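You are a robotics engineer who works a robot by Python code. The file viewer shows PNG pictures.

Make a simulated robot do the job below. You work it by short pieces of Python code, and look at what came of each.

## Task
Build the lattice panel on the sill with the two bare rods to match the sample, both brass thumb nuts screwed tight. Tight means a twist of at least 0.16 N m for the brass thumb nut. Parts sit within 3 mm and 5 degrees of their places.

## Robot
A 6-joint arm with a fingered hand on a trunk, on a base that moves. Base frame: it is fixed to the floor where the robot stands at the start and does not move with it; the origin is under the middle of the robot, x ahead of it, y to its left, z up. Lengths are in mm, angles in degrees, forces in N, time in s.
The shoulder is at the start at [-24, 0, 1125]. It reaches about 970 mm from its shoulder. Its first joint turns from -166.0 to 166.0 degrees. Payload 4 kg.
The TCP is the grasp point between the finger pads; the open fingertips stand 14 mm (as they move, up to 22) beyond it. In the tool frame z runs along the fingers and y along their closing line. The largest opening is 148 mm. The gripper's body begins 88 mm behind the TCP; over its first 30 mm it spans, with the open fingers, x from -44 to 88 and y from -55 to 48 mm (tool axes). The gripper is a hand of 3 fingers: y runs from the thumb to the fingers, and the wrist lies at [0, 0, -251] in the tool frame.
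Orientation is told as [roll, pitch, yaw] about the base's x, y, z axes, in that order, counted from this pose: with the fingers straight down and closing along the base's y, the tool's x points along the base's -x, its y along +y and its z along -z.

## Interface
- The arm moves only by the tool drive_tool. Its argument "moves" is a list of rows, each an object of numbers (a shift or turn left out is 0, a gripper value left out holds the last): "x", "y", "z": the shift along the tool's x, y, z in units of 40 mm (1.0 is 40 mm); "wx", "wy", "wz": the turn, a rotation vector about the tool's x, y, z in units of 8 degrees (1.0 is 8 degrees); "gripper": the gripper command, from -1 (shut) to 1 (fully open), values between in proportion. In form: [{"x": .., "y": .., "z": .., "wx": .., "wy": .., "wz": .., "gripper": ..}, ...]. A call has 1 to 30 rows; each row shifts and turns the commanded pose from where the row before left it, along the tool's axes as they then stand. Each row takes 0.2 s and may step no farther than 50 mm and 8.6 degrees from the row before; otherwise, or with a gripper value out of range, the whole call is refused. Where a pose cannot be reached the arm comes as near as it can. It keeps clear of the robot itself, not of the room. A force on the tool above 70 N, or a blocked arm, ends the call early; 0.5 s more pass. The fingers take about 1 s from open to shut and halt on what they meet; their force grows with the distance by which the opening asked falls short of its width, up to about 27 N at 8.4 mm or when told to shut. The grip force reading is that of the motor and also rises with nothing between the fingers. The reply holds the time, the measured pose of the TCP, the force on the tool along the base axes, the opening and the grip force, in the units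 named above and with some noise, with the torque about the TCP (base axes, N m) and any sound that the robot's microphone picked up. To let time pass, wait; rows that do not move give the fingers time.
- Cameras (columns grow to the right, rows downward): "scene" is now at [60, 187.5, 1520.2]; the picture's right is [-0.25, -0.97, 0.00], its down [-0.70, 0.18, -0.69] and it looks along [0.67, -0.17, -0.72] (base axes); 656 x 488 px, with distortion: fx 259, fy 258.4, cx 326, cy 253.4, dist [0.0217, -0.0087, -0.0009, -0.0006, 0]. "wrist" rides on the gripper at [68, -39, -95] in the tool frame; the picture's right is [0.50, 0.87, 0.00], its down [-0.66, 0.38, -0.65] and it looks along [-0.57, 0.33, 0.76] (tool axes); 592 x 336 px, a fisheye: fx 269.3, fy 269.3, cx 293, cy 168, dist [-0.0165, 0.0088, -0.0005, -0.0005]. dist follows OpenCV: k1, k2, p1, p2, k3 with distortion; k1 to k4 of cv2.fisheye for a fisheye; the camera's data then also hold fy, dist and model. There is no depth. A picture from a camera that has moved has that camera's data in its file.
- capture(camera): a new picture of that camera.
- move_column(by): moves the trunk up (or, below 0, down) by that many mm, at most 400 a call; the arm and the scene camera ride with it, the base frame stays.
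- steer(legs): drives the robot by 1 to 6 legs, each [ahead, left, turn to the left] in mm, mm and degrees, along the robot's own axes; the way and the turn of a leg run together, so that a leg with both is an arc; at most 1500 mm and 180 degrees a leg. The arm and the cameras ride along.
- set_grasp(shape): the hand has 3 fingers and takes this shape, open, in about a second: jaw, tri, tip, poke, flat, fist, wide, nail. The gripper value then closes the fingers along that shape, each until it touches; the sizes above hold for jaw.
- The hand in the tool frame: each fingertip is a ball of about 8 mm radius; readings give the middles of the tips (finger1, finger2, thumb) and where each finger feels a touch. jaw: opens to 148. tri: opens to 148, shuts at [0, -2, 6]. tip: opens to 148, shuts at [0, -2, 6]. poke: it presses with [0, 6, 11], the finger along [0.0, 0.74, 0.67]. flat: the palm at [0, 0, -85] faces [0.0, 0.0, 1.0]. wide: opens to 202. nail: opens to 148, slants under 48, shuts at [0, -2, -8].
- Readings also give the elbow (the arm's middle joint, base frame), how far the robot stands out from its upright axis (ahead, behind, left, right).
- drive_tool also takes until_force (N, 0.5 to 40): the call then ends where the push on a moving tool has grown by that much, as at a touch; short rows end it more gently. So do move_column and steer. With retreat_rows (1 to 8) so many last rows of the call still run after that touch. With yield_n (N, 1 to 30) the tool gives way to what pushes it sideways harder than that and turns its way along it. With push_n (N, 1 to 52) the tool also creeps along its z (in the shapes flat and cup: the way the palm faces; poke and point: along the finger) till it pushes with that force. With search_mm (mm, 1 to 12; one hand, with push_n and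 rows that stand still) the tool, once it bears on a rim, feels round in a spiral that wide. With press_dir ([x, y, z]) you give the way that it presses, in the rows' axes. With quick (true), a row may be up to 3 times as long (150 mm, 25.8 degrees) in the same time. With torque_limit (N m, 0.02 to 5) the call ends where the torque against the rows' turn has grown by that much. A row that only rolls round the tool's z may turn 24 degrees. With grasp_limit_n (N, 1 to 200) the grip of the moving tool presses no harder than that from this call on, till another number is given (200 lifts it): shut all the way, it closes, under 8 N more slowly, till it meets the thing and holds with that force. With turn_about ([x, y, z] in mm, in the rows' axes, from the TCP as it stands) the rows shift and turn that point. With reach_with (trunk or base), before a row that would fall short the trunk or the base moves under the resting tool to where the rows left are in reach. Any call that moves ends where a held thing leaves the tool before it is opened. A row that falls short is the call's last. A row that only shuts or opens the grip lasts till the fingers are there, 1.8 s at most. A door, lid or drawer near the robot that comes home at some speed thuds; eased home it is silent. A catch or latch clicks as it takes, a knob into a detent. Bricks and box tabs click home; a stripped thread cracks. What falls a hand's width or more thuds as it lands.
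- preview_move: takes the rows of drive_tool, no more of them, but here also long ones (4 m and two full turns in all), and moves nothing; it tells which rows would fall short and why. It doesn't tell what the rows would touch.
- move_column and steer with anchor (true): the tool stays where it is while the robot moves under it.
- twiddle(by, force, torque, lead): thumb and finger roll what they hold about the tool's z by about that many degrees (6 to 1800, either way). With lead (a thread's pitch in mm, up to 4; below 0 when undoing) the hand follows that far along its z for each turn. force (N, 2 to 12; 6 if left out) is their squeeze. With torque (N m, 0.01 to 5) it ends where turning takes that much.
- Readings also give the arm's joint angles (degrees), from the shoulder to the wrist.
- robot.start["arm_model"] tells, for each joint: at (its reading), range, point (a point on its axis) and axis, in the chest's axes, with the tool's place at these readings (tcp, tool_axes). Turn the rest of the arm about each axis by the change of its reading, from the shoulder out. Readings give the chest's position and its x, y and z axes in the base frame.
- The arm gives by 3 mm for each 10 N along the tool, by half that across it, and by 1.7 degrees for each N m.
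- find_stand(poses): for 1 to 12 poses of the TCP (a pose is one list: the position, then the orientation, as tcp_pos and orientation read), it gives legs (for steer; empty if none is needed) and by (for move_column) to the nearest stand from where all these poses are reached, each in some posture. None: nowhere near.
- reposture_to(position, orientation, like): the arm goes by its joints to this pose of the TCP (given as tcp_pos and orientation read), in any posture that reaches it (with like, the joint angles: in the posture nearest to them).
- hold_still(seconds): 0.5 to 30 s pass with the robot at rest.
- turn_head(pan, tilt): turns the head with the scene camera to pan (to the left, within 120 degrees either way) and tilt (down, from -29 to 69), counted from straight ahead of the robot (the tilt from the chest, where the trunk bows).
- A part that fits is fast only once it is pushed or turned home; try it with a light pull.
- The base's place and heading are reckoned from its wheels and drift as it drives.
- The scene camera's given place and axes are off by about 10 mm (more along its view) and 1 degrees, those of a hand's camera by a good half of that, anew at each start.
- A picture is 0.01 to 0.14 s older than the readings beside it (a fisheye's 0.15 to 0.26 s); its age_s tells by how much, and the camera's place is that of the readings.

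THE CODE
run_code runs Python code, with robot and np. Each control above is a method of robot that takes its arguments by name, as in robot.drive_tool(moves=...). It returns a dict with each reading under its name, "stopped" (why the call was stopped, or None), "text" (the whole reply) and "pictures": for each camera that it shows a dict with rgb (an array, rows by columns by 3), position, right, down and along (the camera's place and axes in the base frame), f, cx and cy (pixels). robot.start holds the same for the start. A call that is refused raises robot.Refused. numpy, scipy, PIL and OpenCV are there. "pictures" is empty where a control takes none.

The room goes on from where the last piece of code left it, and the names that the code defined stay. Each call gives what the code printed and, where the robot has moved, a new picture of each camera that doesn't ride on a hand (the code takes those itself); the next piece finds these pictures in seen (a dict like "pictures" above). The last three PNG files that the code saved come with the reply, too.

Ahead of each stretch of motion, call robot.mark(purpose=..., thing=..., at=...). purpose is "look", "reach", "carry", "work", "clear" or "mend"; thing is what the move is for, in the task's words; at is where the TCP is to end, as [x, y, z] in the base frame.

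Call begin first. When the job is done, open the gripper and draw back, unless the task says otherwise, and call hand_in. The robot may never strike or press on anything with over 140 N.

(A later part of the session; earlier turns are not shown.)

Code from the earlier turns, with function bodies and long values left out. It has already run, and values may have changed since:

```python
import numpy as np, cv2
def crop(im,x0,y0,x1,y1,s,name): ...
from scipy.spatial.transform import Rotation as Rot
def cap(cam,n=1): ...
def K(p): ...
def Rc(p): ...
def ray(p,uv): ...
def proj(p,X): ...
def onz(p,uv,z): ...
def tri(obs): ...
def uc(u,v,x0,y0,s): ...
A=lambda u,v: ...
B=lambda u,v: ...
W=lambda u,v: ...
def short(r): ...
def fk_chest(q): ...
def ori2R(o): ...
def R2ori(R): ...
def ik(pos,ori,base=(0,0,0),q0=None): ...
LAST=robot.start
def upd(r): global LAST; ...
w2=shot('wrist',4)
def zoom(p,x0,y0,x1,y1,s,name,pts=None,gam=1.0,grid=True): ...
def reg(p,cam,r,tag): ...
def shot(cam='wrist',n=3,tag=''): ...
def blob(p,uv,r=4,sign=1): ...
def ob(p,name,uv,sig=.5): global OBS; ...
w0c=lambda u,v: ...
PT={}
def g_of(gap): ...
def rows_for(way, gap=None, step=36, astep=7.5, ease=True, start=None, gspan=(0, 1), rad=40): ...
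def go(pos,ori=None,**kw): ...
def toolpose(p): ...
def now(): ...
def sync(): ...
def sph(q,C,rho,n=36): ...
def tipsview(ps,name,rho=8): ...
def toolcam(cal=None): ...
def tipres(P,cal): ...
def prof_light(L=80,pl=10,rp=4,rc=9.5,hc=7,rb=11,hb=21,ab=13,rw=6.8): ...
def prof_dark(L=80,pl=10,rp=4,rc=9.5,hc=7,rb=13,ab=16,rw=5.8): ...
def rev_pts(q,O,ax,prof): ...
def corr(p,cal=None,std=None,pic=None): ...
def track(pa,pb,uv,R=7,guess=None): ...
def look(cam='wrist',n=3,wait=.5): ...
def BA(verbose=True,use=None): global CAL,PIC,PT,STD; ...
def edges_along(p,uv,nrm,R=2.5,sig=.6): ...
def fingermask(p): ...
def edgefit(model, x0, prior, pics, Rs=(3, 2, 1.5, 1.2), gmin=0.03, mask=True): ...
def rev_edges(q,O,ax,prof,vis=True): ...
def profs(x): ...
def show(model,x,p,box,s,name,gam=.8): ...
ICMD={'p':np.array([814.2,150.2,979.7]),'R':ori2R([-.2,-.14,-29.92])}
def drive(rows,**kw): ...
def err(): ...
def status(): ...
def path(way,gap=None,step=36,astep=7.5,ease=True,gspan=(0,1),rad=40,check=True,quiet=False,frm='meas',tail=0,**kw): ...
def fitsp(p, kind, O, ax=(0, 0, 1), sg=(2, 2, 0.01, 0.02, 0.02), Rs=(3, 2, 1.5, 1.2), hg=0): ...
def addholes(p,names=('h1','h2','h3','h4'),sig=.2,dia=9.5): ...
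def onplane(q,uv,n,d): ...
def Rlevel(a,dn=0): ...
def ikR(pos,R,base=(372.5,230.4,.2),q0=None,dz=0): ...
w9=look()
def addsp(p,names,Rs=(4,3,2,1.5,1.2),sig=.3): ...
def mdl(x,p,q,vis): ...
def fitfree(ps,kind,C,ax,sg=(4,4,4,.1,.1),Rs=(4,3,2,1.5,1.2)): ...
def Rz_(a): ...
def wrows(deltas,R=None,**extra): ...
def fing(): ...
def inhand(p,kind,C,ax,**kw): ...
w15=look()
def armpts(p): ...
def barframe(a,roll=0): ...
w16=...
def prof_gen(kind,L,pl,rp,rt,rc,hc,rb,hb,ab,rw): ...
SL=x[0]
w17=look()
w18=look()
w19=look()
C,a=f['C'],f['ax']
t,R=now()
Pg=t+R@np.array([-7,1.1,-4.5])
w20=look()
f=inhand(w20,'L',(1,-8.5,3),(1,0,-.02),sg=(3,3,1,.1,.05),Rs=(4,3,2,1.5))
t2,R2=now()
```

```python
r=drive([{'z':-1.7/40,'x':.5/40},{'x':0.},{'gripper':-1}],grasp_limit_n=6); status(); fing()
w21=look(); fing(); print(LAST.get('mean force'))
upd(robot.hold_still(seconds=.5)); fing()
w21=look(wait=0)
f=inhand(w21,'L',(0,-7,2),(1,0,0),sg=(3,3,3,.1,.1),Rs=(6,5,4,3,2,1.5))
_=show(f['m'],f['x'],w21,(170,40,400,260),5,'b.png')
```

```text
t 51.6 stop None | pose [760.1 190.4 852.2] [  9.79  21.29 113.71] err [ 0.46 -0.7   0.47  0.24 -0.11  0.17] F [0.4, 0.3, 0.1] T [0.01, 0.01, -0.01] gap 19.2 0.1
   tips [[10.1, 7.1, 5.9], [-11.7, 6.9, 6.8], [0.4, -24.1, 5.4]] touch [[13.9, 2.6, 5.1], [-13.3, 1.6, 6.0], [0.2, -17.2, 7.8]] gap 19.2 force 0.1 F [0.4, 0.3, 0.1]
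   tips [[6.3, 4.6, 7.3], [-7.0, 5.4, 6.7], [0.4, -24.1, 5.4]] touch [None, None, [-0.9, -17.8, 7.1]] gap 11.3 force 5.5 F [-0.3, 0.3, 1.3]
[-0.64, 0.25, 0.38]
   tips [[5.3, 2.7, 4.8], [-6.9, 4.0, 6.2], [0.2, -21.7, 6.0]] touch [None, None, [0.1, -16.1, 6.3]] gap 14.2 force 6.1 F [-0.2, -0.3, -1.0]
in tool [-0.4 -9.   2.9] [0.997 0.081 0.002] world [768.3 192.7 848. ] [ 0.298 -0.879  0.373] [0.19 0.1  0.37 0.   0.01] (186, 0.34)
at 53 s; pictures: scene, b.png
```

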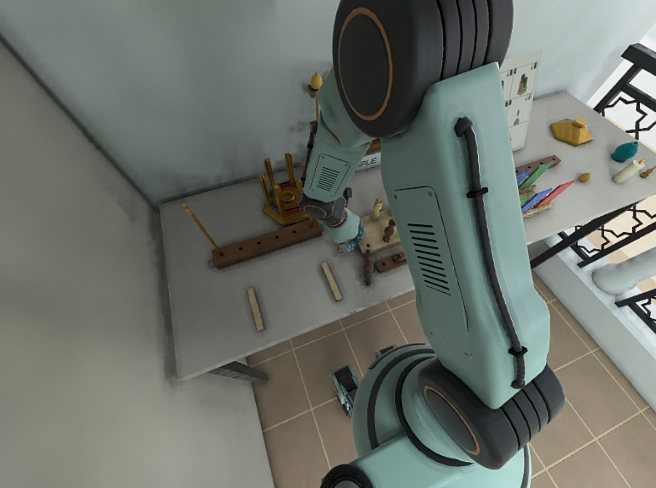

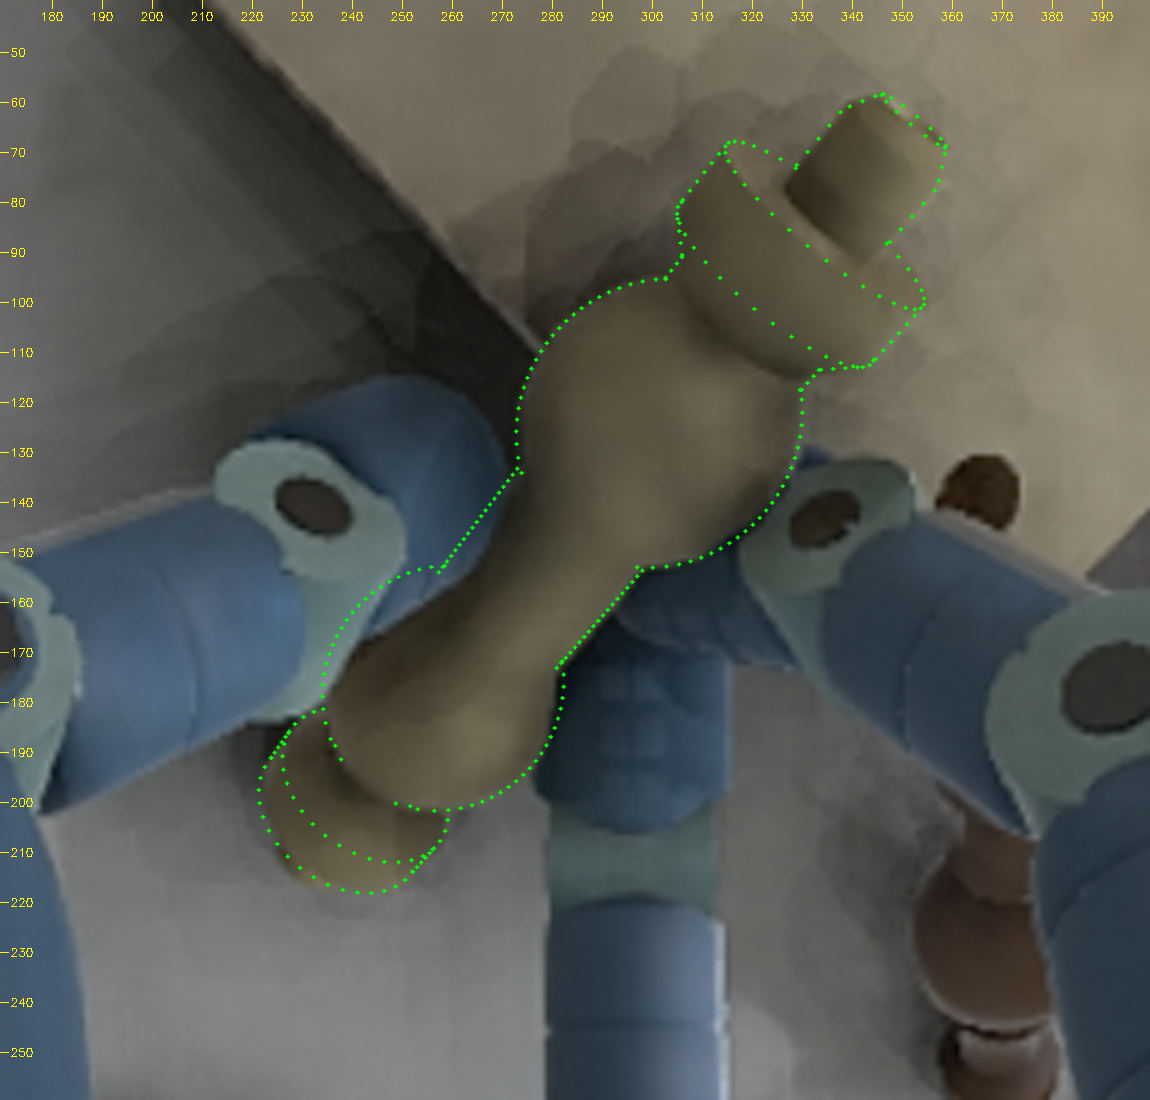

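```python
robot.mark(purpose='mend',thing='toppled light spindle: lift it and stand it in the sill',at=[850,450,895])
up=-ICMD['R'][:,2]*.5+np.array([0,0,.52])
r=drive(wrows([up*1.5,up*2.5,up*4,up*5,up*3]))
w22=look(); status(); fing()
f=inhand(w22,'L',f['Ct'],f['at'],sg=(3,3,3,.1,.1),Rs=(6,5,4,3,2,1.5))
_=show(f['m'],f['x'],w22,(170,40,400,260),5,'b.png')
```

```text
t 54.3 stop None | pose [760.3 194.4 868.1] [  9.83  21.2  113.75] err [ 0.51  0.09  0.71  0.3  -0.04  0.2 ] F [-0.9, -0.2, -0.8] T [0.0, 0.0, -0.03] gap 14.2 6.1
   tips [[5.3, 2.7, 4.8], [-6.9, 4.0, 6.2], [0.2, -21.7, 6.0]] touch [None, None, [-0.2, -16.1, 6.0]] gap 14.2 force 6.1 F [-0.9, -0.2, -0.8]
in tool [-0.5 -8.6  3.1] [ 0.997  0.079 -0.004] world [768.  196.5 863.7] [ 0.302 -0.876  0.377] [0.18 0.09 0.35 0.   0.01] (192, 0.33)
at 54 s; pictures: scene, b.png
```

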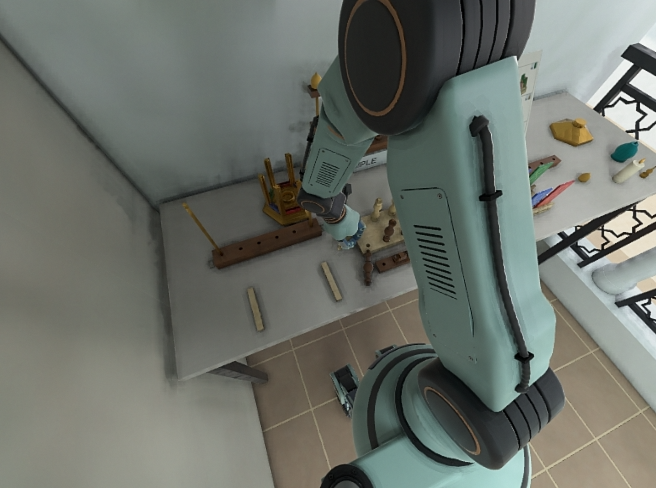

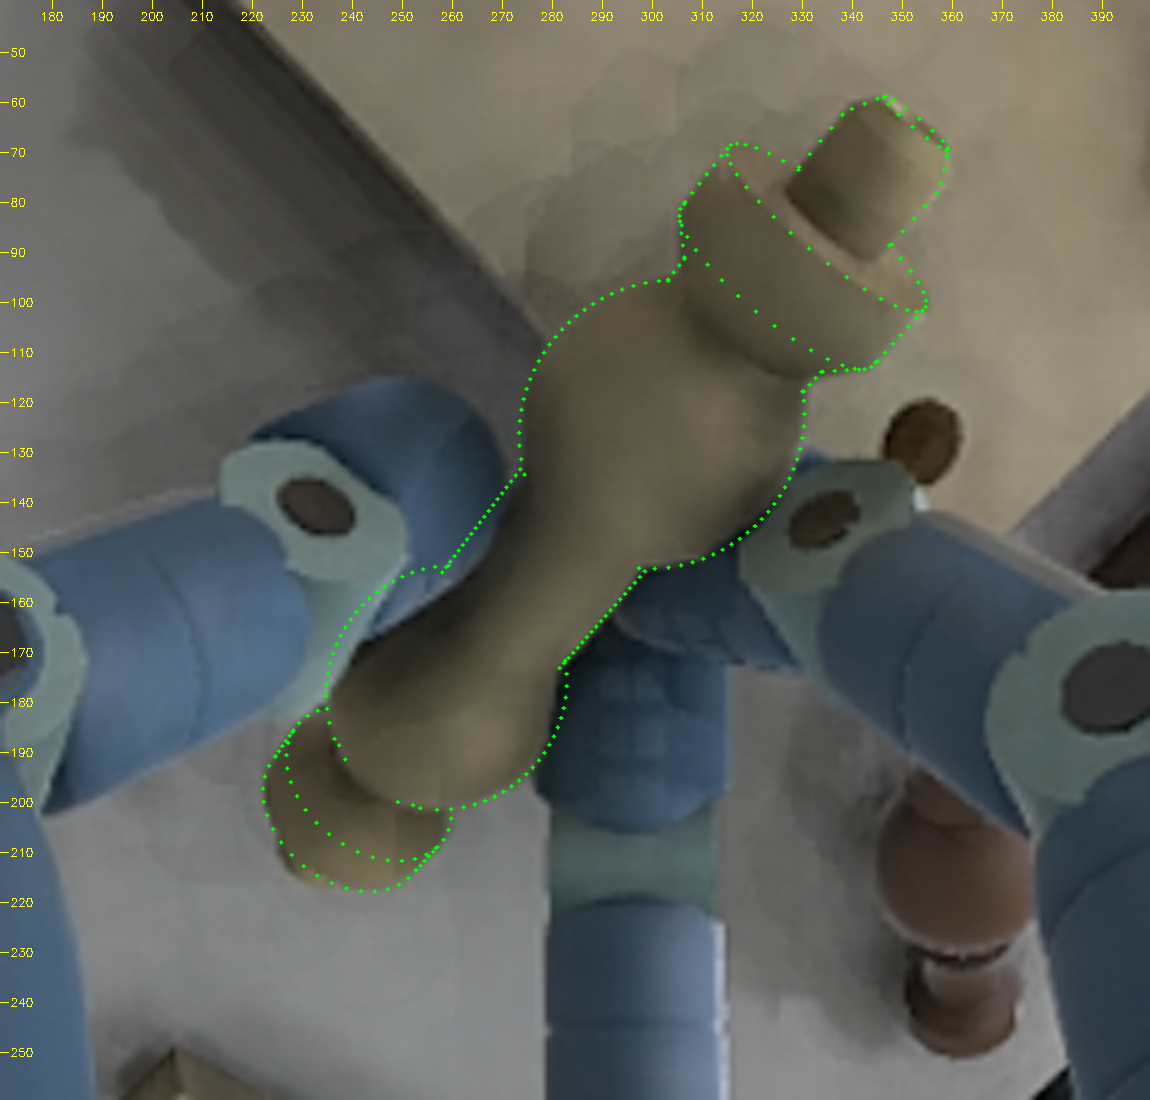

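```python
def hand_spheres(gap=25,held=None):
    S=[];rt=gap/2+8
    for a in(30,150,270):
        e=np.array([np.cos(np.radians(a)),np.sin(np.radians(a)),0]); ch=[(rt,6,8.5),(np.interp(rt,[8,20.5,31,43,82],[28.5,38,45,52,76]),-12,10.5),(np.interp(rt,[8,20.5,31,43],[43,51,56,60]),-42,12.5),(33,-88,12.5)]
        for (r0,z0,s0_),(r1,z1,s1_) in zip(ch[:-1],ch[1:]):
            for t in np.linspace(0,1,5): S.append((*(e*(r0+(r1-r0)*t)+[0,0,z0+(z1-z0)*t]),s0_+(s1_-s0_)*t,0))
    for a in np.arange(0,360,15):
        for z,rr in((-100,37),(-112,35),(-126,27)): S.append((rr*np.cos(np.radians(a)),rr*np.sin(np.radians(a)),z,12,1))
    S+=[(72,-42,-100,21,2),(52,-30,-104,14,2),(70,-40,-128,10,2),(0,0,-145,33,3),(0,0,-170,38,3),(0,0,-200,42,3),(0,0,-251,52,3)]
    if held is not None: S+=[(*c,r,4) for c,r in held]
    return np.array(S,float)
def dseg(P,a,b):
    a=np.array(a,float);b=np.array(b,float);t=np.clip((P-a)@(b-a)/((b-a)@(b-a)),0,1); return np.linalg.norm(P-a-t[:,None]*(b-a),axis=1)
def dbox(P,lo,hi): d=np.maximum(np.array(lo)-P,P-np.array(hi)); return np.linalg.norm(np.maximum(d,0),axis=1)+np.minimum(d.max(1),0)
INBLK={'b2','b3','b4','f2','f3','f4'}; EXTRA={}
def obst(P):
    D={'rodL':dseg(P,PT['rodL'],PT['rodLtop'])-3.2,'rodR':dseg(P,PT['rodR'],PT['rodRtop'])-3.2,
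       'table':dbox(P,(578,-1080,780),(1170,710,821)),'sill':dbox(P,(831,262,800),(880,582,851)),'block':dbox(P,(710,-52,800),(833,179,841)),
       'lantern':np.maximum(np.hypot(P[:,0]-985,P[:,1]-318)-70,P[:,2]-972),'sample':dbox(P,(1035,-135,800),(1110,200,1165)),'wall':715-P[:,1],
       'sticks':np.minimum(dbox(P,(610,280,800),(735,305,835)),dbox(P,(610,490,800),(735,520,835)))}
    for n in INBLK: c=PT['m'+n]; D[n]=np.minimum(dseg(P,c-[0,0,30],c+[0,0,32])-13,dseg(P,c,c+[0,0,50])-5)
    for n,fn in EXTRA.items(): D[n]=fn(P)
    return D
BASE=[372.5,230.4,.2]
def simrows(rows,start,q0,gap=25,held=None,ign=(),show=True):
    p,R=start; p=p.copy(); q=np.array(q0,float)[[0,1,3,4,5,6]] if len(q0)==7 else np.array(q0,float); S=hand_spheres(gap,held); worst={}
    for i,w in enumerate(rows):
        for k in range(3):
            pp=p+R@np.array([w.get(c,0) for c in 'xyz'])*40*(k+1)/3; RR=R@Rot.from_rotvec(np.radians(8*np.array([w.get(c,0) for c in('wx','wy','wz')]))*(k+1)/3).as_matrix()
            q,e,el,wr=ikR(pp,RR,base=BASE,q0=q)
            P=np.vstack([pp+S[:,:3]@RR.T]+[wr+(el-wr)*t for t in(.15,.3,.5)]); rad=np.r_[S[:,3],55,58,60]; part=np.r_[S[:,4],5,5,5]
            D=obst(P); mn=(1e9,)
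            for n,d in D.items():
                if n in ign: continue
                j=(d-rad).argmin(); v=(round(float((d-rad)[j]),1),n,['finger','palm','cam','wrist','held','forearm'][int(part[j])],i+1)
                if n not in worst or v<worst[n]: worst[n]=v
                mn=min(mn,v)
        p,R=pp,RR
        if show: print(i+1,p.round(),q,e,mn[:3])
    print(sorted(worst.values())[:6]); return p,R,q
def upright(at,az):
    # tool rotation that puts the in-hand axis 'at' straight up, tool z heading az
    at=np.array(at)/np.linalg.norm(at); z=np.array([0,0,1.]); z=z-(z@at)*at; z/=np.linalg.norm(z); B=np.c_[at,np.cross(z,at),z]
    return Rlevel(az)@B.T
HC,HA=f['Ct']+np.array([-.8,.5,1.1]),f['at']
held=[(HC+HA*s,12) for s in(-42,-20,0,20,42)]
Rl=upright(HA,-3); Ph=PT['h2']+[0,0,SL/2+11+14]-Rl@HC; print(Ph,R2ori(Rl))
st=now(); Rm=Rot.from_rotvec(.55*Rot.from_matrix(Rl@st[1].T).as_rotvec()).as_matrix()@st[1]
print(np.degrees(np.linalg.norm(Rot.from_matrix(Rl@st[1].T).as_rotvec())))
way=[((752,215,935),st[1]),((745,360,965),Rm),((Ph[0]-35,Ph[1],Ph[2]+15),Rl),(Ph,Rl)]
rows,pp,RR=rows_for(way,step=26,astep=6.5,start=st,rad=35); print(len(rows))
simrows(rows,st,LAST['joint angles'],gap=15,held=held); print(robot.preview_move(moves=rows)['text'])
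```

```text
[851.45655183 441.62704669 920.25298723] [ 87.18613466  85.48466715 -95.80514593]
98.40704891761546
20
1 [759. 197. 878.] [  -9.   27.  121.  -43.   36. -155.] 0.0 (23.5, 'table', 'held')
2 [756. 205. 903.] [ -10.   24.  122.  -40.   39. -157.] 0.0 (48.1, 'table', 'held')
3 [753. 217. 925.] [ -13.   21.  123.  -41.   41. -157.] 0.0 (51.8, 'rodR', 'finger')
4 [751. 236. 938.] [ -17.   18.  126.  -48.   41. -149.] 0.0 (40.3, 'rodR', 'cam')
5 [750. 254. 943.] [ -22.   17.  129.  -57.   42. -139.] 0.0 (34.1, 'rodR', 'cam')
6 [749. 271. 947.] [ -27.   17.  132.  -65.   43. -130.] 0.0 (42.1, 'rodR', 'cam')
7 [748. 289. 950.] [ -32.   18.  134.  -73.   45. -121.] 0.0 (59.9, 'rodR', 'cam')
8 [748. 306. 954.] [ -36.   19.  136.  -80.   49. -114.] 0.0 (66.4, 'rodR', 'held')
9 [747. 324. 957.] [ -40.   20.  137.  -86.   53. -108.] 0.0 (69.6, 'rodR', 'held')
10 [747. 340. 960.] [ -44.   23.  138.  -91.   57. -102.] 0.0 (76.4, 'rodR', 'held')
11 [750. 356. 961.] [-47.  26. 139. -96.  62. -98.] 0.0 (83.9, 'rodR', 'held')
12 [756. 370. 960.] [ -48.   29.  139. -101.   67.  -94.] 0.0 (87.1, 'table', 'held')
13 [765. 383. 957.] [ -49.   33.  139. -106.   72.  -91.] 0.0 (82.8, 'table', 'held')
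14 [775. 395. 952.] [ -49.   38.  138. -112.   78.  -89.] 0.0 (72.1, 'sill', 'held')
15 [786. 407. 948.] [ -48.   42.  137. -117.   84.  -88.] 0.0 (59.9, 'sill', 'held')
16 [796. 419. 944.] [ -47.   46.  136. -122.   90.  -87.] 0.0 (48.2, 'sill', 'held')
17 [808. 430. 939.] [ -45.   50.  133. -128.   96.  -88.] 0.0 (36.1, 'sill', 'held')
18 [828. 441. 930.] [ -41.   54.  130. -135.  100.  -91.] 0.0 (23.5, 'sill', 'held')
19 [846. 442. 923.] [ -39.   56.  127. -137.   99.  -92.] 0.0 (15.8, 'sill', 'held')
20 [851. 442. 920.] [ -39.   56.  126. -138.   99.  -93.] 0.0 (13.3, 'sill', 'held')
[(13.3, 'sill', 'held', 20), (16.9, 'table', 'held', 1), (19.0, 'block', 'held', 1), (34.1, 'rodR', 'cam', 5), (39.7, 'sticks', 'held', 1), (49.8, 'b2', 'held', 1)]
every row is in reach
fingertips at the last pose, as now bent (base frame): [[857.0, 438.0, 925.0], [857.0, 436.0, 913.0], [859.0, 463.0, 918.0]]
at 54 s; pictures: scene
```

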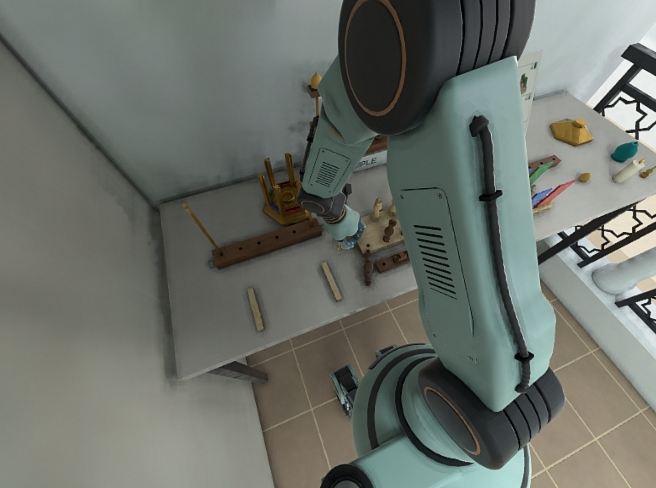

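```python
ICMD['p'],ICMD['R']=st
r=drive(rows); print(r['joint angles'])
w23=look(); status(); fing()
f=inhand(w23,'L',f['Ct'],f['at'],sg=(3,3,3,.1,.1),Rs=(4,3,2,1.5))
zoom(w23,0,0,592,336,2,'a.png',gam=.8,pts=proj(corr(w23),[PT[n] for n in('h1','h2','h3','h4','rodL','rodR')])); _=show(f['m'],f['x'],w23,(170,40,400,280),5,'b.png')
```

```text
[-38.8, 56.2, 0.0, 125.8, -137.4, 98.9, -92.9]
t 59.1 stop None | pose [853.3 441.4 920. ] [ 88.65  85.4  -94.59] err [ 1.86 -0.24 -0.24 -0.1  -0.11 -0.25] F [-1.0, -0.2, -0.8] T [0.03, -0.01, 0.02] gap 14.1 5.9
   tips [[5.3, 2.7, 4.8], [-6.9, 4.0, 6.2], [0.2, -21.7, 6.0]] touch [None, None, [-0.2, -15.7, 5.1]] gap 14.1 force 5.9 F [-1.0, -0.2, -0.8]
in tool [-0.1 -8.5  2.9] [ 0.997  0.075 -0.002] world [856.7 449.7 919.2] [0.    0.005 1.   ] [0.31 0.15 0.15 0.01 0.  ] (197, 0.38)
at 59 s; pictures: scene, a.png, b.png
```

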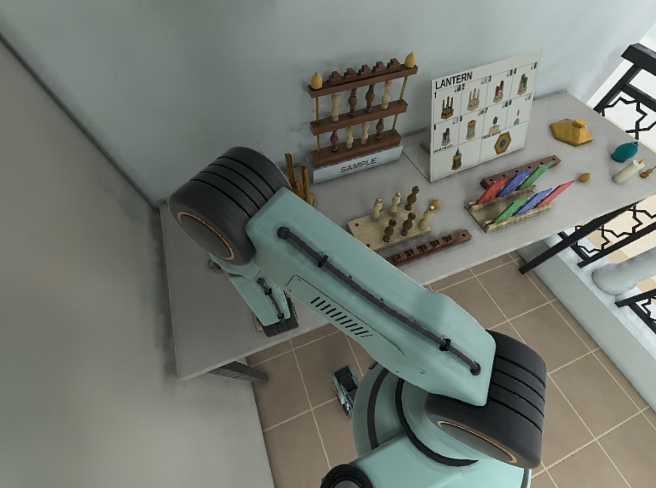

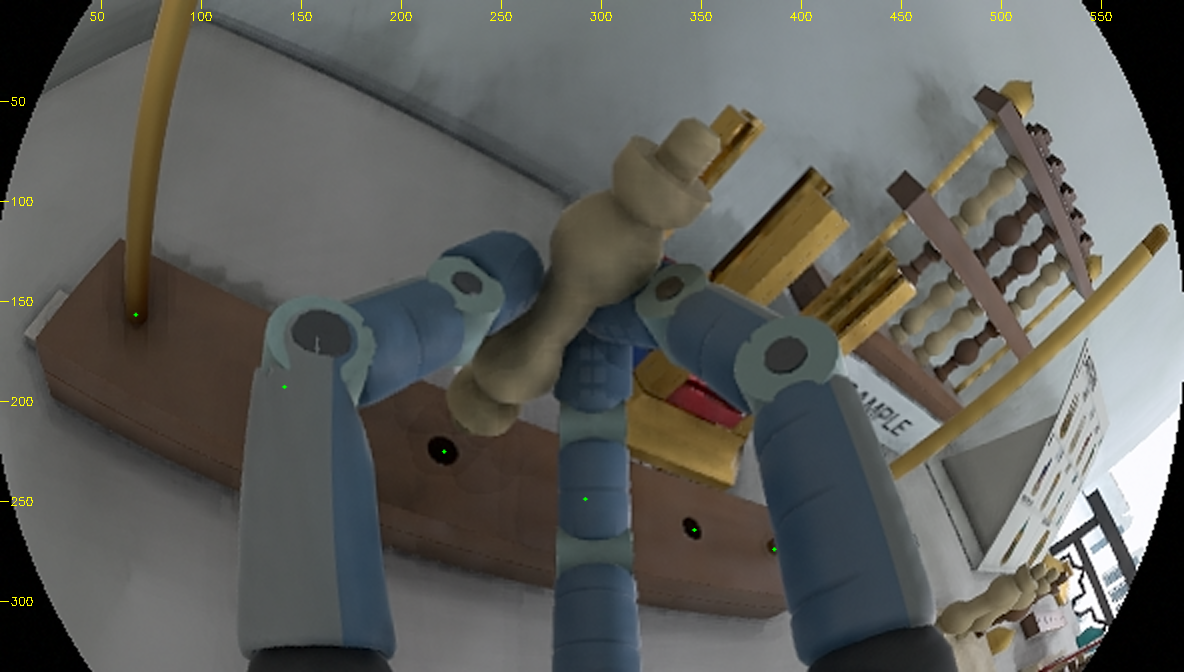

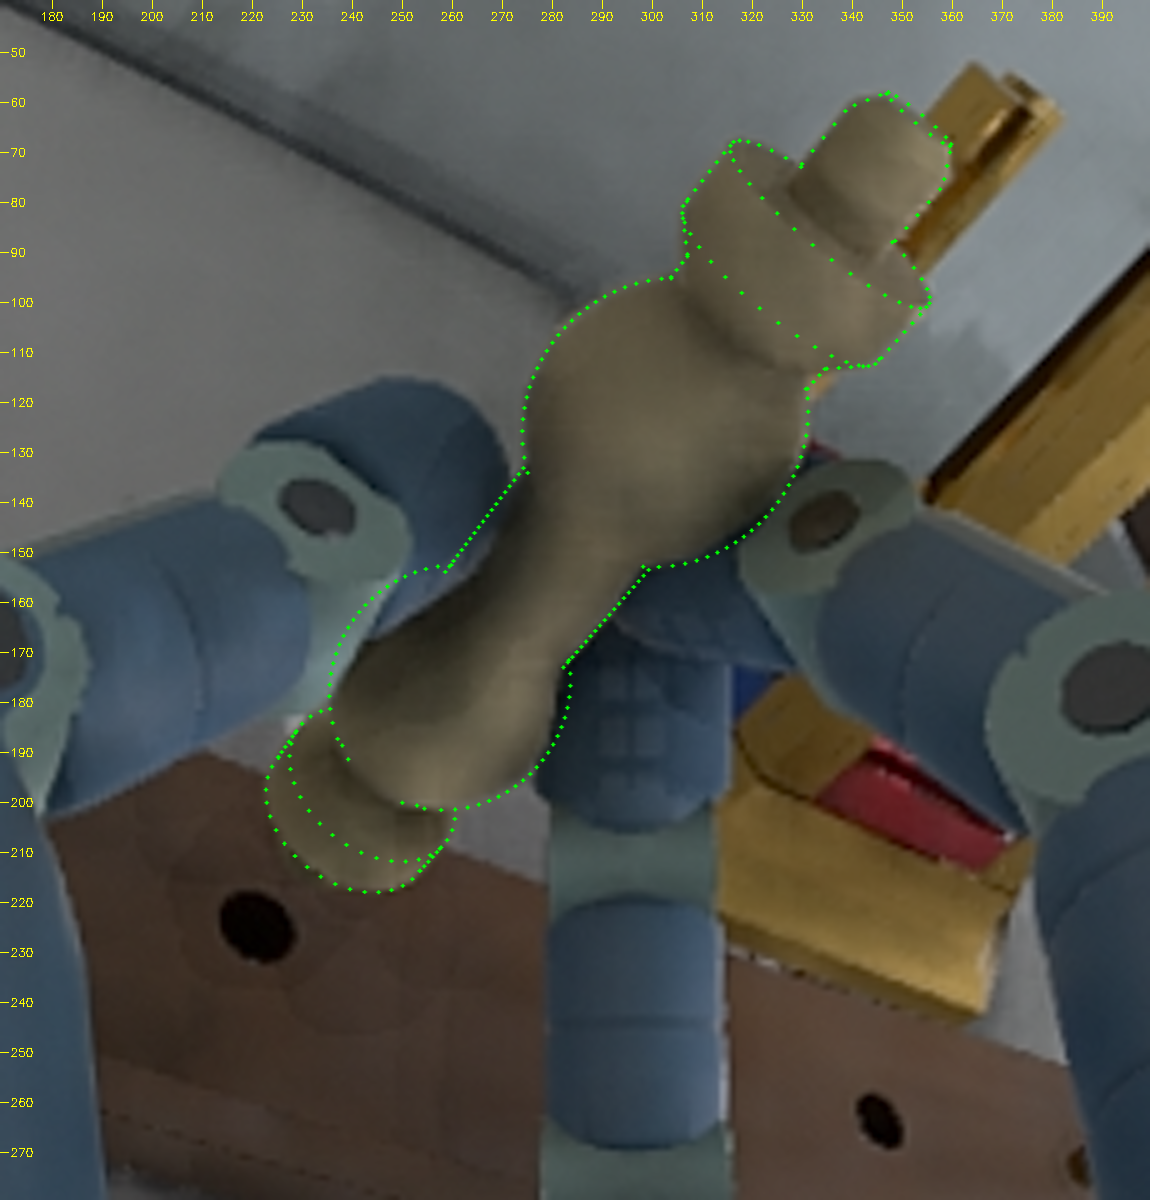

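```python
addholes(w23,('h2','h4'),.2,dia=10.5); ob(w23,'rodL',W(136,316),1.2); ob(w23,'rodRtop',W(1163,228),.8)
_=BA(verbose=['h1','h2','h3','h4','rodRtop','rodLtop','mb1'])
f=inhand(w23,'L',f['Ct'],f['at'],sg=(3,3,3,.1,.1),Rs=(2,1.5,1.2))
d=f['Ct']-toolcam()['position']; HC=f['Ct']+d/np.linalg.norm(d)*.6; HA=f['at']
def tipnow():
    t,R=now(); return t+R@(HC-HA*(SL/2+11.2)),R@HA
tp,ax=tipnow(); print('tip',tp.round(2),ax.round(3),'to hole',(PT['h2']-tp).round(2))
d=PT['h2']+[0,0,3]-tp
r=drive(wrows([d*.3,d*.4,d*.2,d*.1])+[{'x':0.}])
w24=look(); status(); tp,ax=tipnow(); print('tip',tp.round(2),ax.round(3),'to hole',(PT['h2']-tp).round(2))
zoom(w24,190,160,290,250,9,'b.png',gam=.6,pts=proj(corr(w24),[PT['h2'],tp]));
```

```text
h2 [-0.7  -0.37] h4 [-1.17 -0.64] 
cost 50.9 n 465
wrist [ 0.07  0.31  0.47 -1.53 -0.95 -4.57] [0.06 0.06 0.06 0.21 0.27 0.3 ]
scene [-0.75 -0.13  0.42 -0.44  3.25  0.48] [0.29 0.26 0.17 3.71 4.25 2.8 ]
{0: [1.8, 5.67, 0.27]}
pic 14 wrist [-0.   -0.    0.01  0.01 -0.09 -0.04]
pic 15 wrist [ 0.01 -0.   -0.01 -0.18 -0.01 -0.31]
pic 22 wrist [-0.01 -0.02 -0.02  0.26 -0.09 -0.38]
pic 30 wrist [ 0.   -0.   -0.01 -0.07 -0.02  0.06]
h1 [857.1 503.8 850.4] [0.5 0.3 0.4]
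h2 [856.4 449.8 850.3] [0.4 0.3 0.4]
h3 [855.6 395.8 850.3] [0.4 0.2 0.3]
h4 [854.9 341.8 850.3] [0.3 0.2 0.3]
mb1 [812.  152.8 883.3] [0.2 0.2 0.3]
rodLtop [ 857.9  557.8 1072.5] [0.7 0.5 0.5]
rodRtop [ 854.1  287.9 1072.6] [0.4 0.4 0.5]
[(14, 'blkBL', [-0.51, 0.78]), (15, 'mb3', [-0.86, 0.17]), (22, 'rodR', [1.26, -0.25]), (30, 'rodL', [-0.23, -0.88]), (30, 'rodRtop', [0.19, 1.08])]
in tool [ 0.  -8.4  2.8] [0.997 0.077 0.001] world [856.6 449.6 919.4] [0.003 0.003 1.   ] [0.29 0.14 0.14 0.01 0.  ] (191, 0.31)
tip [856.87 449.2  865.31] [0.003 0.003 1.   ] to hole [ -0.52   0.59 -14.96]
t 60.8 stop None | pose [851.4 441.4 907.1] [ 90.03  85.3  -93.26] err [ 0.46 -0.83 -1.22 -0.21 -0.21 -0.3 ] F [0.9, 0.5, 0.0] T [-0.02, 0.0, -0.01] gap 14.1 6.4
tip [855.05 449.1  852.36] [0.001 0.005 1.   ] to hole [ 1.3   0.7  -2.01]
at 61 s; pictures: scene, b.png
```

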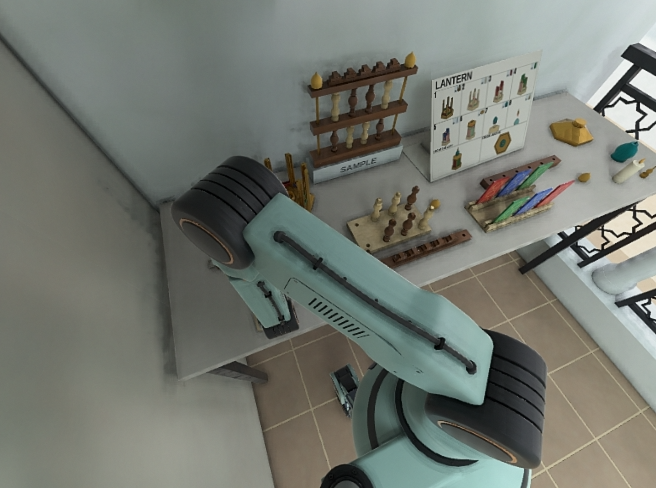

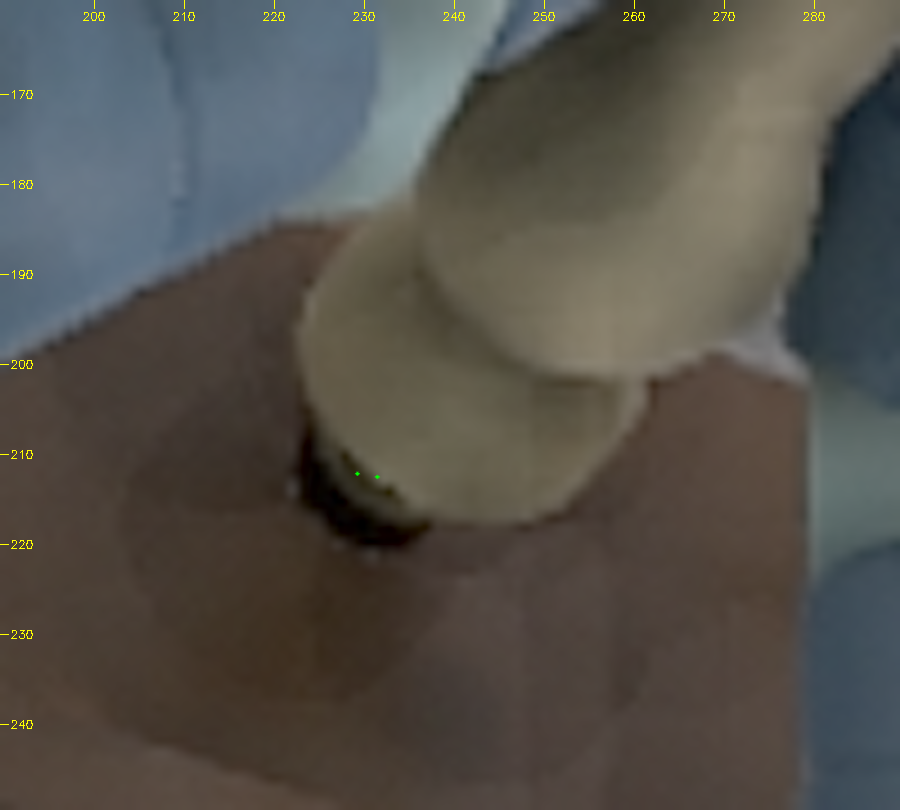

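```python
r=drive(wrows([[1,.6,0],[0,0,-.8],[0,0,-1.2],[0,0,-1.2],[0,0,-1.4],[0,0,-1.6],[0,0,-1.6],[0,0,-1.6],[0,0,-1.2],[0,0,-1],[0,0,-.8]]),until_force=2.5)
w25=look(); status(); fing(); print(LAST.get('mean force'))
tp,ax=tipnow(); print('tip',tp.round(2),ax.round(3),'to hole',(PT['h2']-tp).round(2))
f=inhand(w25,'L',f['Ct'],f['at'],sg=(3,3,3,.1,.1),Rs=(4,3,2,1.5)); print('shoulder',(f['C']-f['ax']*SL/2-PT['h2']).round(1))
_=show(f['m'],f['x'],w25,(170,40,400,280),5,'b.png',gam=.7)
```

```text
t 63.7 stop None | pose [851.9 443.2 896.4] [ 87.73  85.35 -95.46] err [-0.06  0.41  0.53 -0.14 -0.03 -0.19] F [-0.5, 0.2, -1.1] T [-0.05, -0.03, 0.0] gap 14.0 6.2
   tips [[4.9, 2.0, 4.2], [-6.9, 4.0, 6.2], [0.2, -21.7, 6.0]] touch [None, None, [0.1, -16.1, 4.9]] gap 14.0 force 6.2 F [-0.5, 0.2, -1.1]
[0.12, -0.1, -0.79]
tip [855.35 451.01 841.7 ] [0.005 0.004 1.   ] to hole [ 1.   -1.21  8.65]
in tool [ 0.3 -8.3  2.2] [ 0.998  0.057 -0.001] world [854.5 451.4 896. ] [0.004 0.024 1.   ] [0.3  0.15 0.16 0.01 0.  ] (199, 0.34)
shoulder [-2.   0.6  3.2]
at 64 s; pictures: scene, b.png
```

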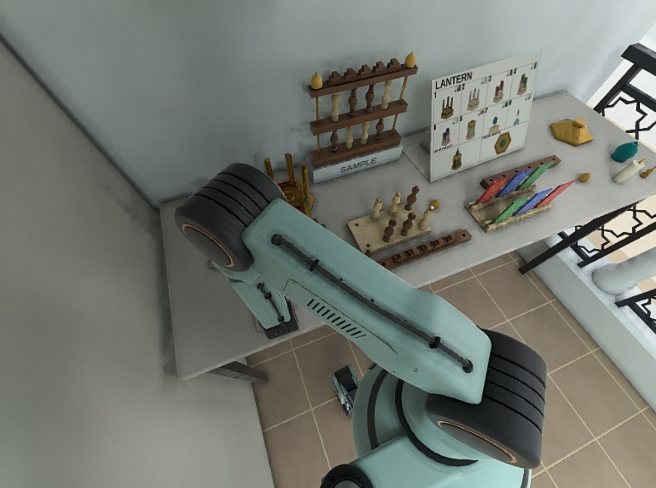

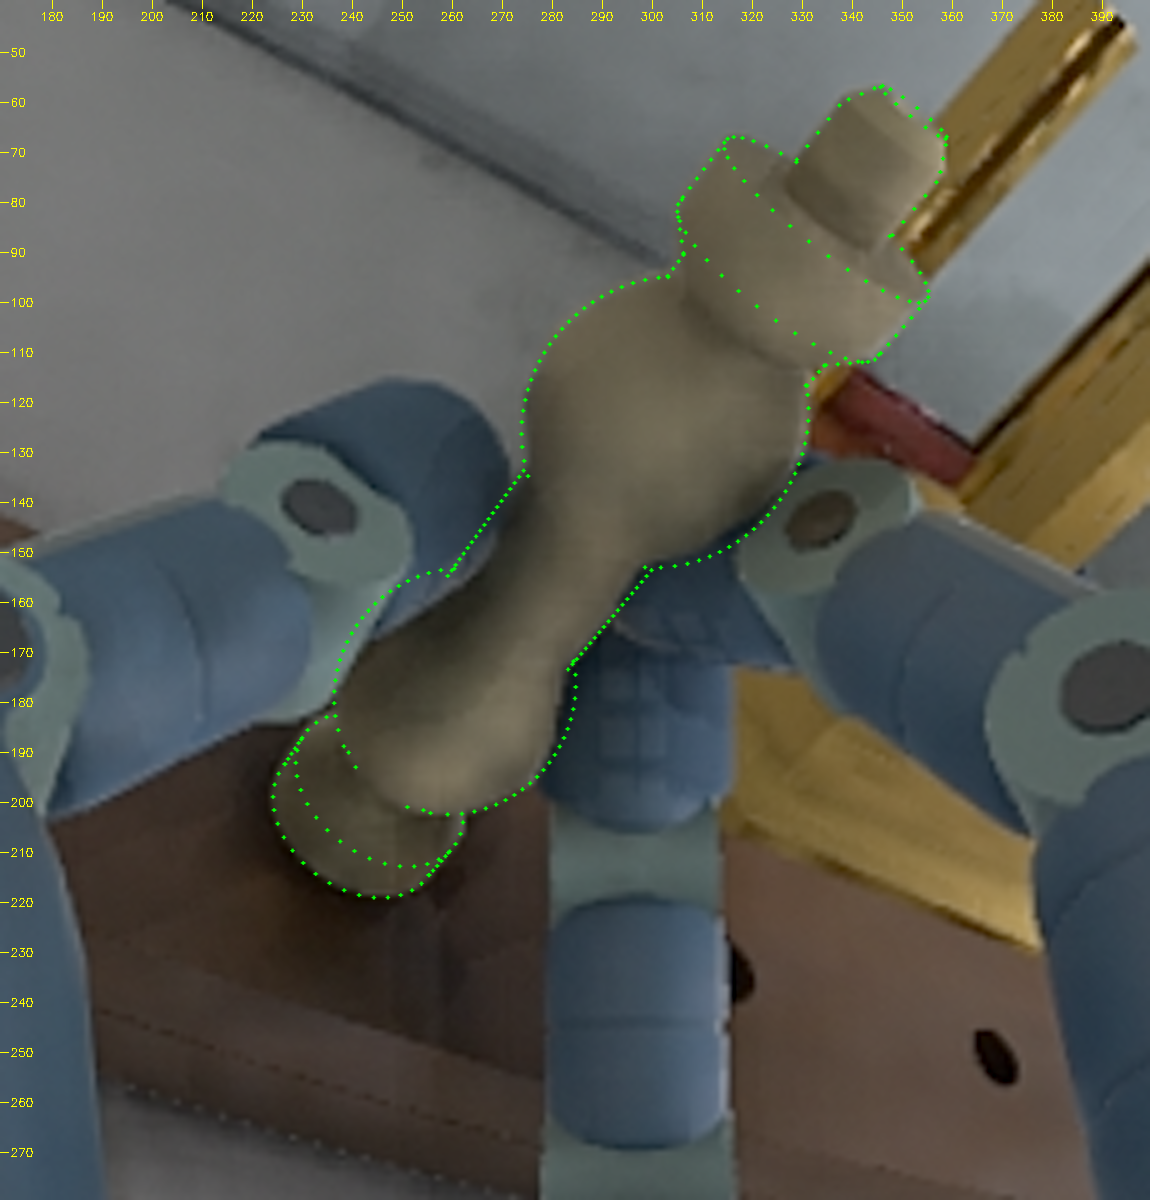

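```python
robot.mark(purpose='clear',thing='light spindle in the second hole',at=[810,443,908])
zt=ICMD['R'][:,2]
r=drive(wrows([[0,-.8,-.6]])+[{'gripper':g_of(41)}]); fing()
r=drive(wrows([-zt*3+[0,0,1],-zt*7+[0,0,2],-zt*12+[0,0,4],-zt*12+[0,0,4],-zt*6+[0,0,2]]))
w26=look(); status(); fing()
f=fitfree([w26],'L',PT['h2']+[0,0,SL/2],(0,0,1),sg=(3,3,3,.1,.1)); print((f['C']-f['ax']*SL/2-PT['h2']).round(1),f['ax'].round(3),f['inf'])
zoom(w26,0,0,592,336,2,'a.png',gam=.8); _=show(f['m'],f['x'],w26,(190,20,400,220),5,'b.png',gam=.7)
```

```text
tips [[24.4, 13.1, 6.1], [-20.5, 13.5, 5.4], [0.1, -28.2, 5.7]] touch [None, [-48.1, 23.2, -19.2], None] gap 41.1 force 0.0 F [-0.2, 1.3, 5.5]
t 67.4 stop None | pose [813.6 443.6 908. ] [ 88.63  85.4  -94.61] err [ 1.63 -0.51 -0.44 -0.09 -0.11 -0.24] F [-0.1, 0.0, 0.0] T [0.02, 0.01, 0.04] gap 41.3 0.3
   tips [[24.4, 13.1, 6.1], [-25.3, 15.4, 6.2], [0.1, -28.2, 5.7]] touch None gap 41.3 force 0.3 F [-0.1, 0.0, 0.0]
[-0.4 -0.2  0.1] [-0.016  0.007  1.   ] (224, 0.19)
at 67 s; pictures: scene, a.png, b.png
```

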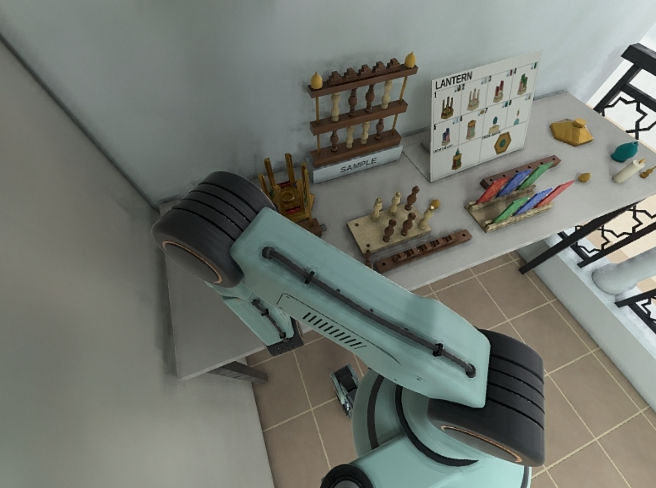

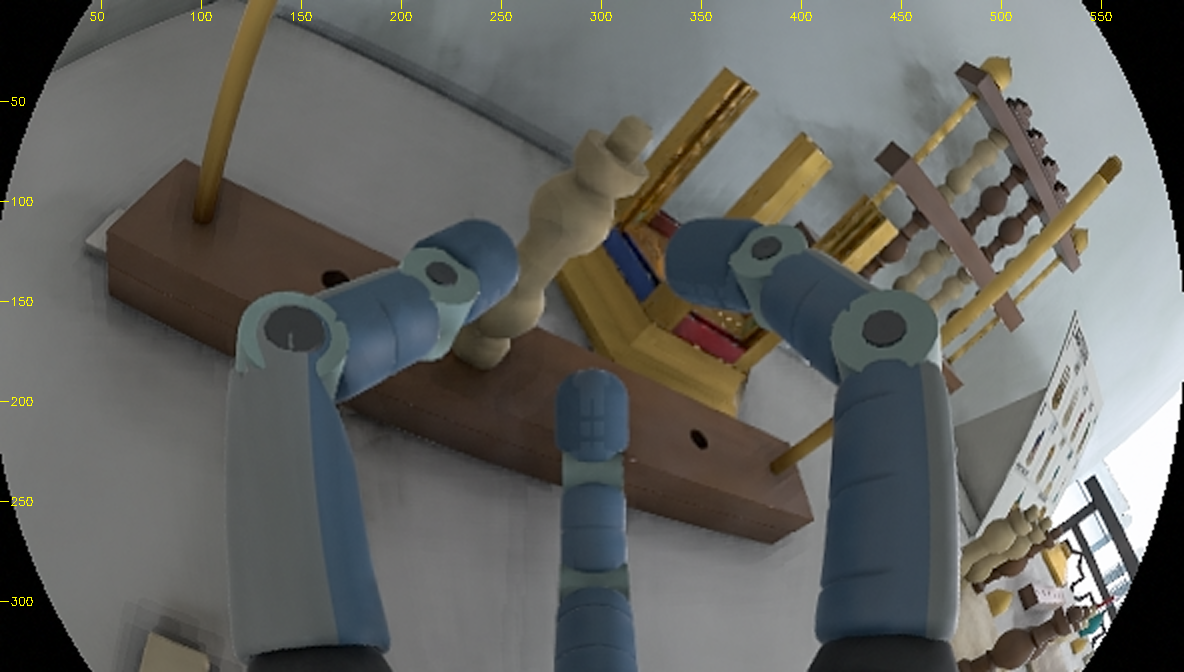

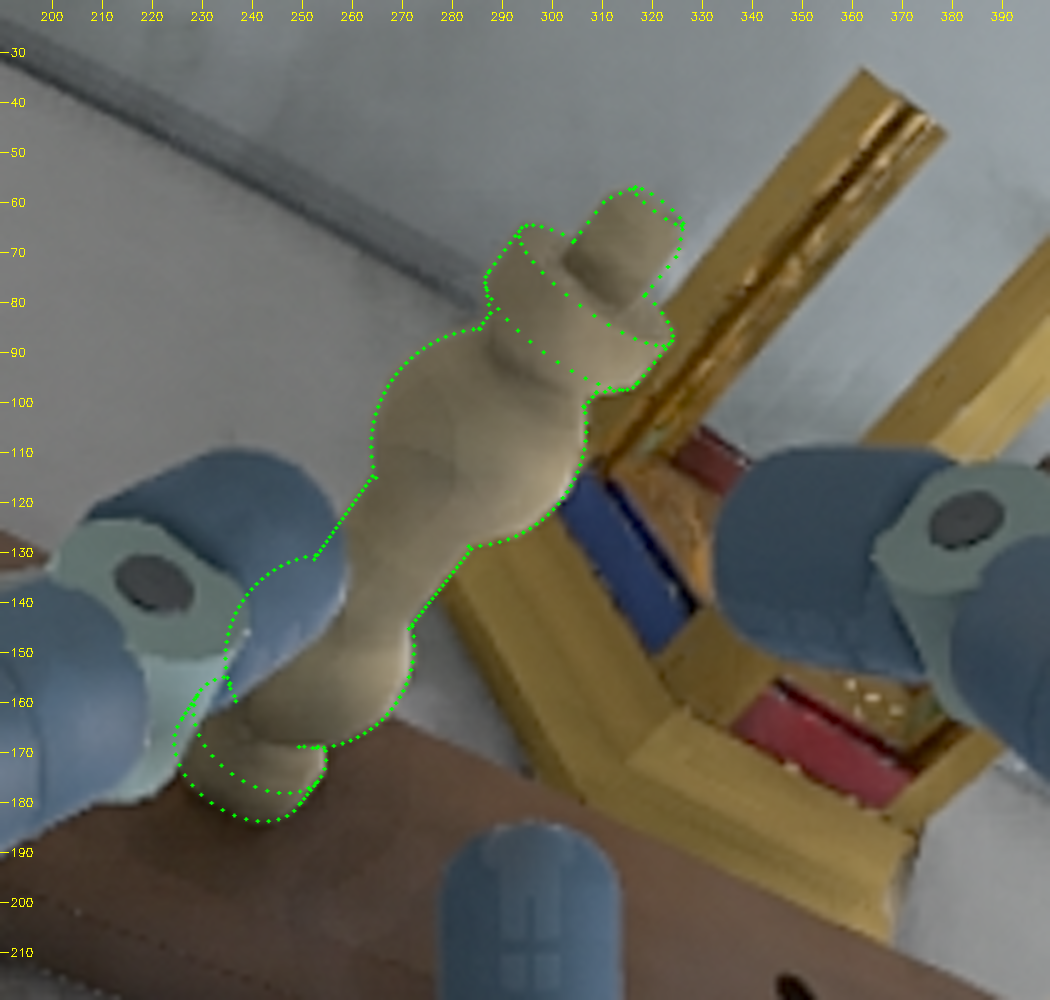

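```python
addholes(w26,('h4',),.2,dia=10.5)
fd=fitfree([w15,w16,w17,w19,w22],'D',(666,186,836),(.888,-.433,.15),Rs=(3,2,1.5,1.2)); print(fd['C'].round(1),fd['ax'].round(3),fd['sd'].round(2),fd['inf'])
C,a=fd['C'],fd['ax']; print('bulb bottom',C[2]-13.9,'collar',C[2]-42.5*a[2]-10.3*np.sqrt(1-a[2]**2),'far peg',(C+50*a).round(1))
print('rail corners',onz(corr(w9),[(247.5,143),(234.8,161.5)],836).round(1),onz(corr(w2),[(336,22),(326.6,34)],836).round(1))
show(fd['m'],fd['x'],w16,(320,140,420,260),8,'a.png',gam=.7)
EXTRA['s_h2']=lambda P:np.minimum(dseg(P,PT['h2']+[0,0,10],PT['h2']+[0,0,75])-13,dseg(P,PT['h2'],PT['h2']+[0,0,93])-5)
EXTRA['toprail']=lambda P:np.minimum(dbox(P,(644,-152,800),(677,159,836.5)),dbox(P,(650,-105,800),(670,110,870)))
Rg=barframe(a,-13); Pg=C-Rg@np.array([0,-4,5]); print(Pg,R2ori(Rg),ikR(Pg,Rg,q0=[-8,30,130,-70,30,-140])[:2])
st=now(); Rm=Rot.from_rotvec(.5*Rot.from_matrix(Rg@st[1].T).as_rotvec()).as_matrix()@st[1]; Rm=Rot.from_rotvec(np.radians([-10,0,-10])).as_matrix()@Rm
way=[((790,430,935),st[1]),((740,300,950),Rm),(Pg-Rg[:,2]*75,Rg),(Pg-Rg[:,2]*30,Rg)]
rows,pp,RR=rows_for(way,gap=46,step=32,astep=7.5,start=st,rad=35); print(len(rows))
simrows(rows,st,LAST['joint angles'],gap=46); print(robot.preview_move(moves=rows)['text'])
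simrows([{'z':.75}],(pp,RR),[-8,30,130,-70,30,-140],gap=46);
```

```text
h4 [-0.14  0.26] 
[665.8 186.1 836. ] [ 0.887 -0.435  0.154] [0.48 0.06 0.38 0.   0.  ] (912, 0.42)
bulb bottom 822.1174858511572 collar 819.3116726952123 far peg [710.1 164.3 843.7]
rail corners [[678.8 156.  836. ]
 [646.2 158.  836. ]] [[647.3 158.5 836. ]
 [677.5 156.6 836. ]]
[663.743812   183.97677011 841.72064787] [ 13.           8.83566961 153.85604865] (array([  -4.,   24.,  142.,  -72.,   17., -168.]), np.float64(0.0))
16
1 [806. 439. 917.] [ -44.   57.  131. -132.  103.  -88.] 0.0 (25.6, 's_h2', 'finger')
2 [788. 421. 934.] [ -45.   53.  137. -128.  100.  -87.] 0.0 (38.0, 's_h2', 'finger')
3 [779. 400. 938.] [ -46.   47.  140. -124.   93.  -88.] 0.0 (49.1, 's_h2', 'finger')
4 [771. 380. 941.] [ -46.   42.  142. -120.   85.  -91.] 0.0 (62.9, 's_h2', 'finger')
5 [763. 360. 943.] [ -46.   37.  143. -115.   77.  -95.] 0.0 (76.6, 'sticks', 'finger')
6 [755. 340. 945.] [ -44.   32.  144. -110.   70. -101.] 0.0 (76.3, 'sticks', 'finger')
7 [747. 320. 947.] [ -42.   27.  144. -105.   63. -108.] 0.0 (79.6, 'sticks', 'finger')
8 [737. 301. 947.] [ -39.   23.  144.  -99.   56. -115.] 0.0 (82.0, 'sticks', 'finger')
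9 [726. 283. 943.] [ -35.   19.  145.  -95.   49. -123.] 0.0 (80.8, 'sticks', 'finger')
10 [713. 267. 937.] [ -31.   15.  145.  -90.   42. -131.] 0.0 (79.8, 'sticks', 'finger')
11 [700. 251. 932.] [ -25.   12.  145.  -83.   35. -142.] 0.0 (76.2, 'sticks', 'finger')
12 [687. 235. 926.] [ -19.   11.  145.  -73.   29. -157.] 0.0 (72.5, 'sticks', 'finger')
13 [674. 219. 918.] [ -13.   11.  144.  -58.   26. -176.] 0.0 (71.3, 'sticks', 'finger')
14 [662. 201. 901.] [  -7.   13.  142.  -47.   23. -192.] 0.0 (58.5, 'table', 'finger')
15 [662. 194. 878.] [  -6.   17.  142.  -54.   20. -185.] 0.0 (35.8, 'toprail', 'finger')
16 [663. 192. 871.] [  -5.   19.  142.  -57.   20. -182.] 0.0 (28.1, 'toprail', 'finger')
[(22.5, 's_h2', 'finger', 1), (28.1, 'sill', 'finger', 1), (28.1, 'toprail', 'finger', 16), (28.4, 'table', 'finger', 16), (35.2, 'block', 'finger', 16), (38.2, 'sticks', 'palm', 1)]
would fall short: row 14 (row 14: joint 6 at its end (1 is at the shoulder); short by 26.0 mm and 7.0 degrees; another posture of the arm reaches the last pose; with reach_with the robot looks for a place from which the rows are in reach)
fingertips at the last pose, as now bent (base frame): [[677.0, 168.0, 872.0], [633.0, 188.0, 864.0], [675.0, 214.0, 859.0]]
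1 [664. 184. 842.] [  -4.   24.  142.  -72.   17. -168.] 0.0 (-0.6, 'toprail', 'finger')
[(-0.6, 'toprail', 'finger', 1), (-0.4, 'table', 'finger', 1), (19.4, 'block', 'finger', 1), (37.7, 'sticks', 'finger', 1), (42.7, 'f2', 'finger', 1), (96.6, 'f3', 'finger', 1)]
at 67 s; pictures: scene, a.png
```

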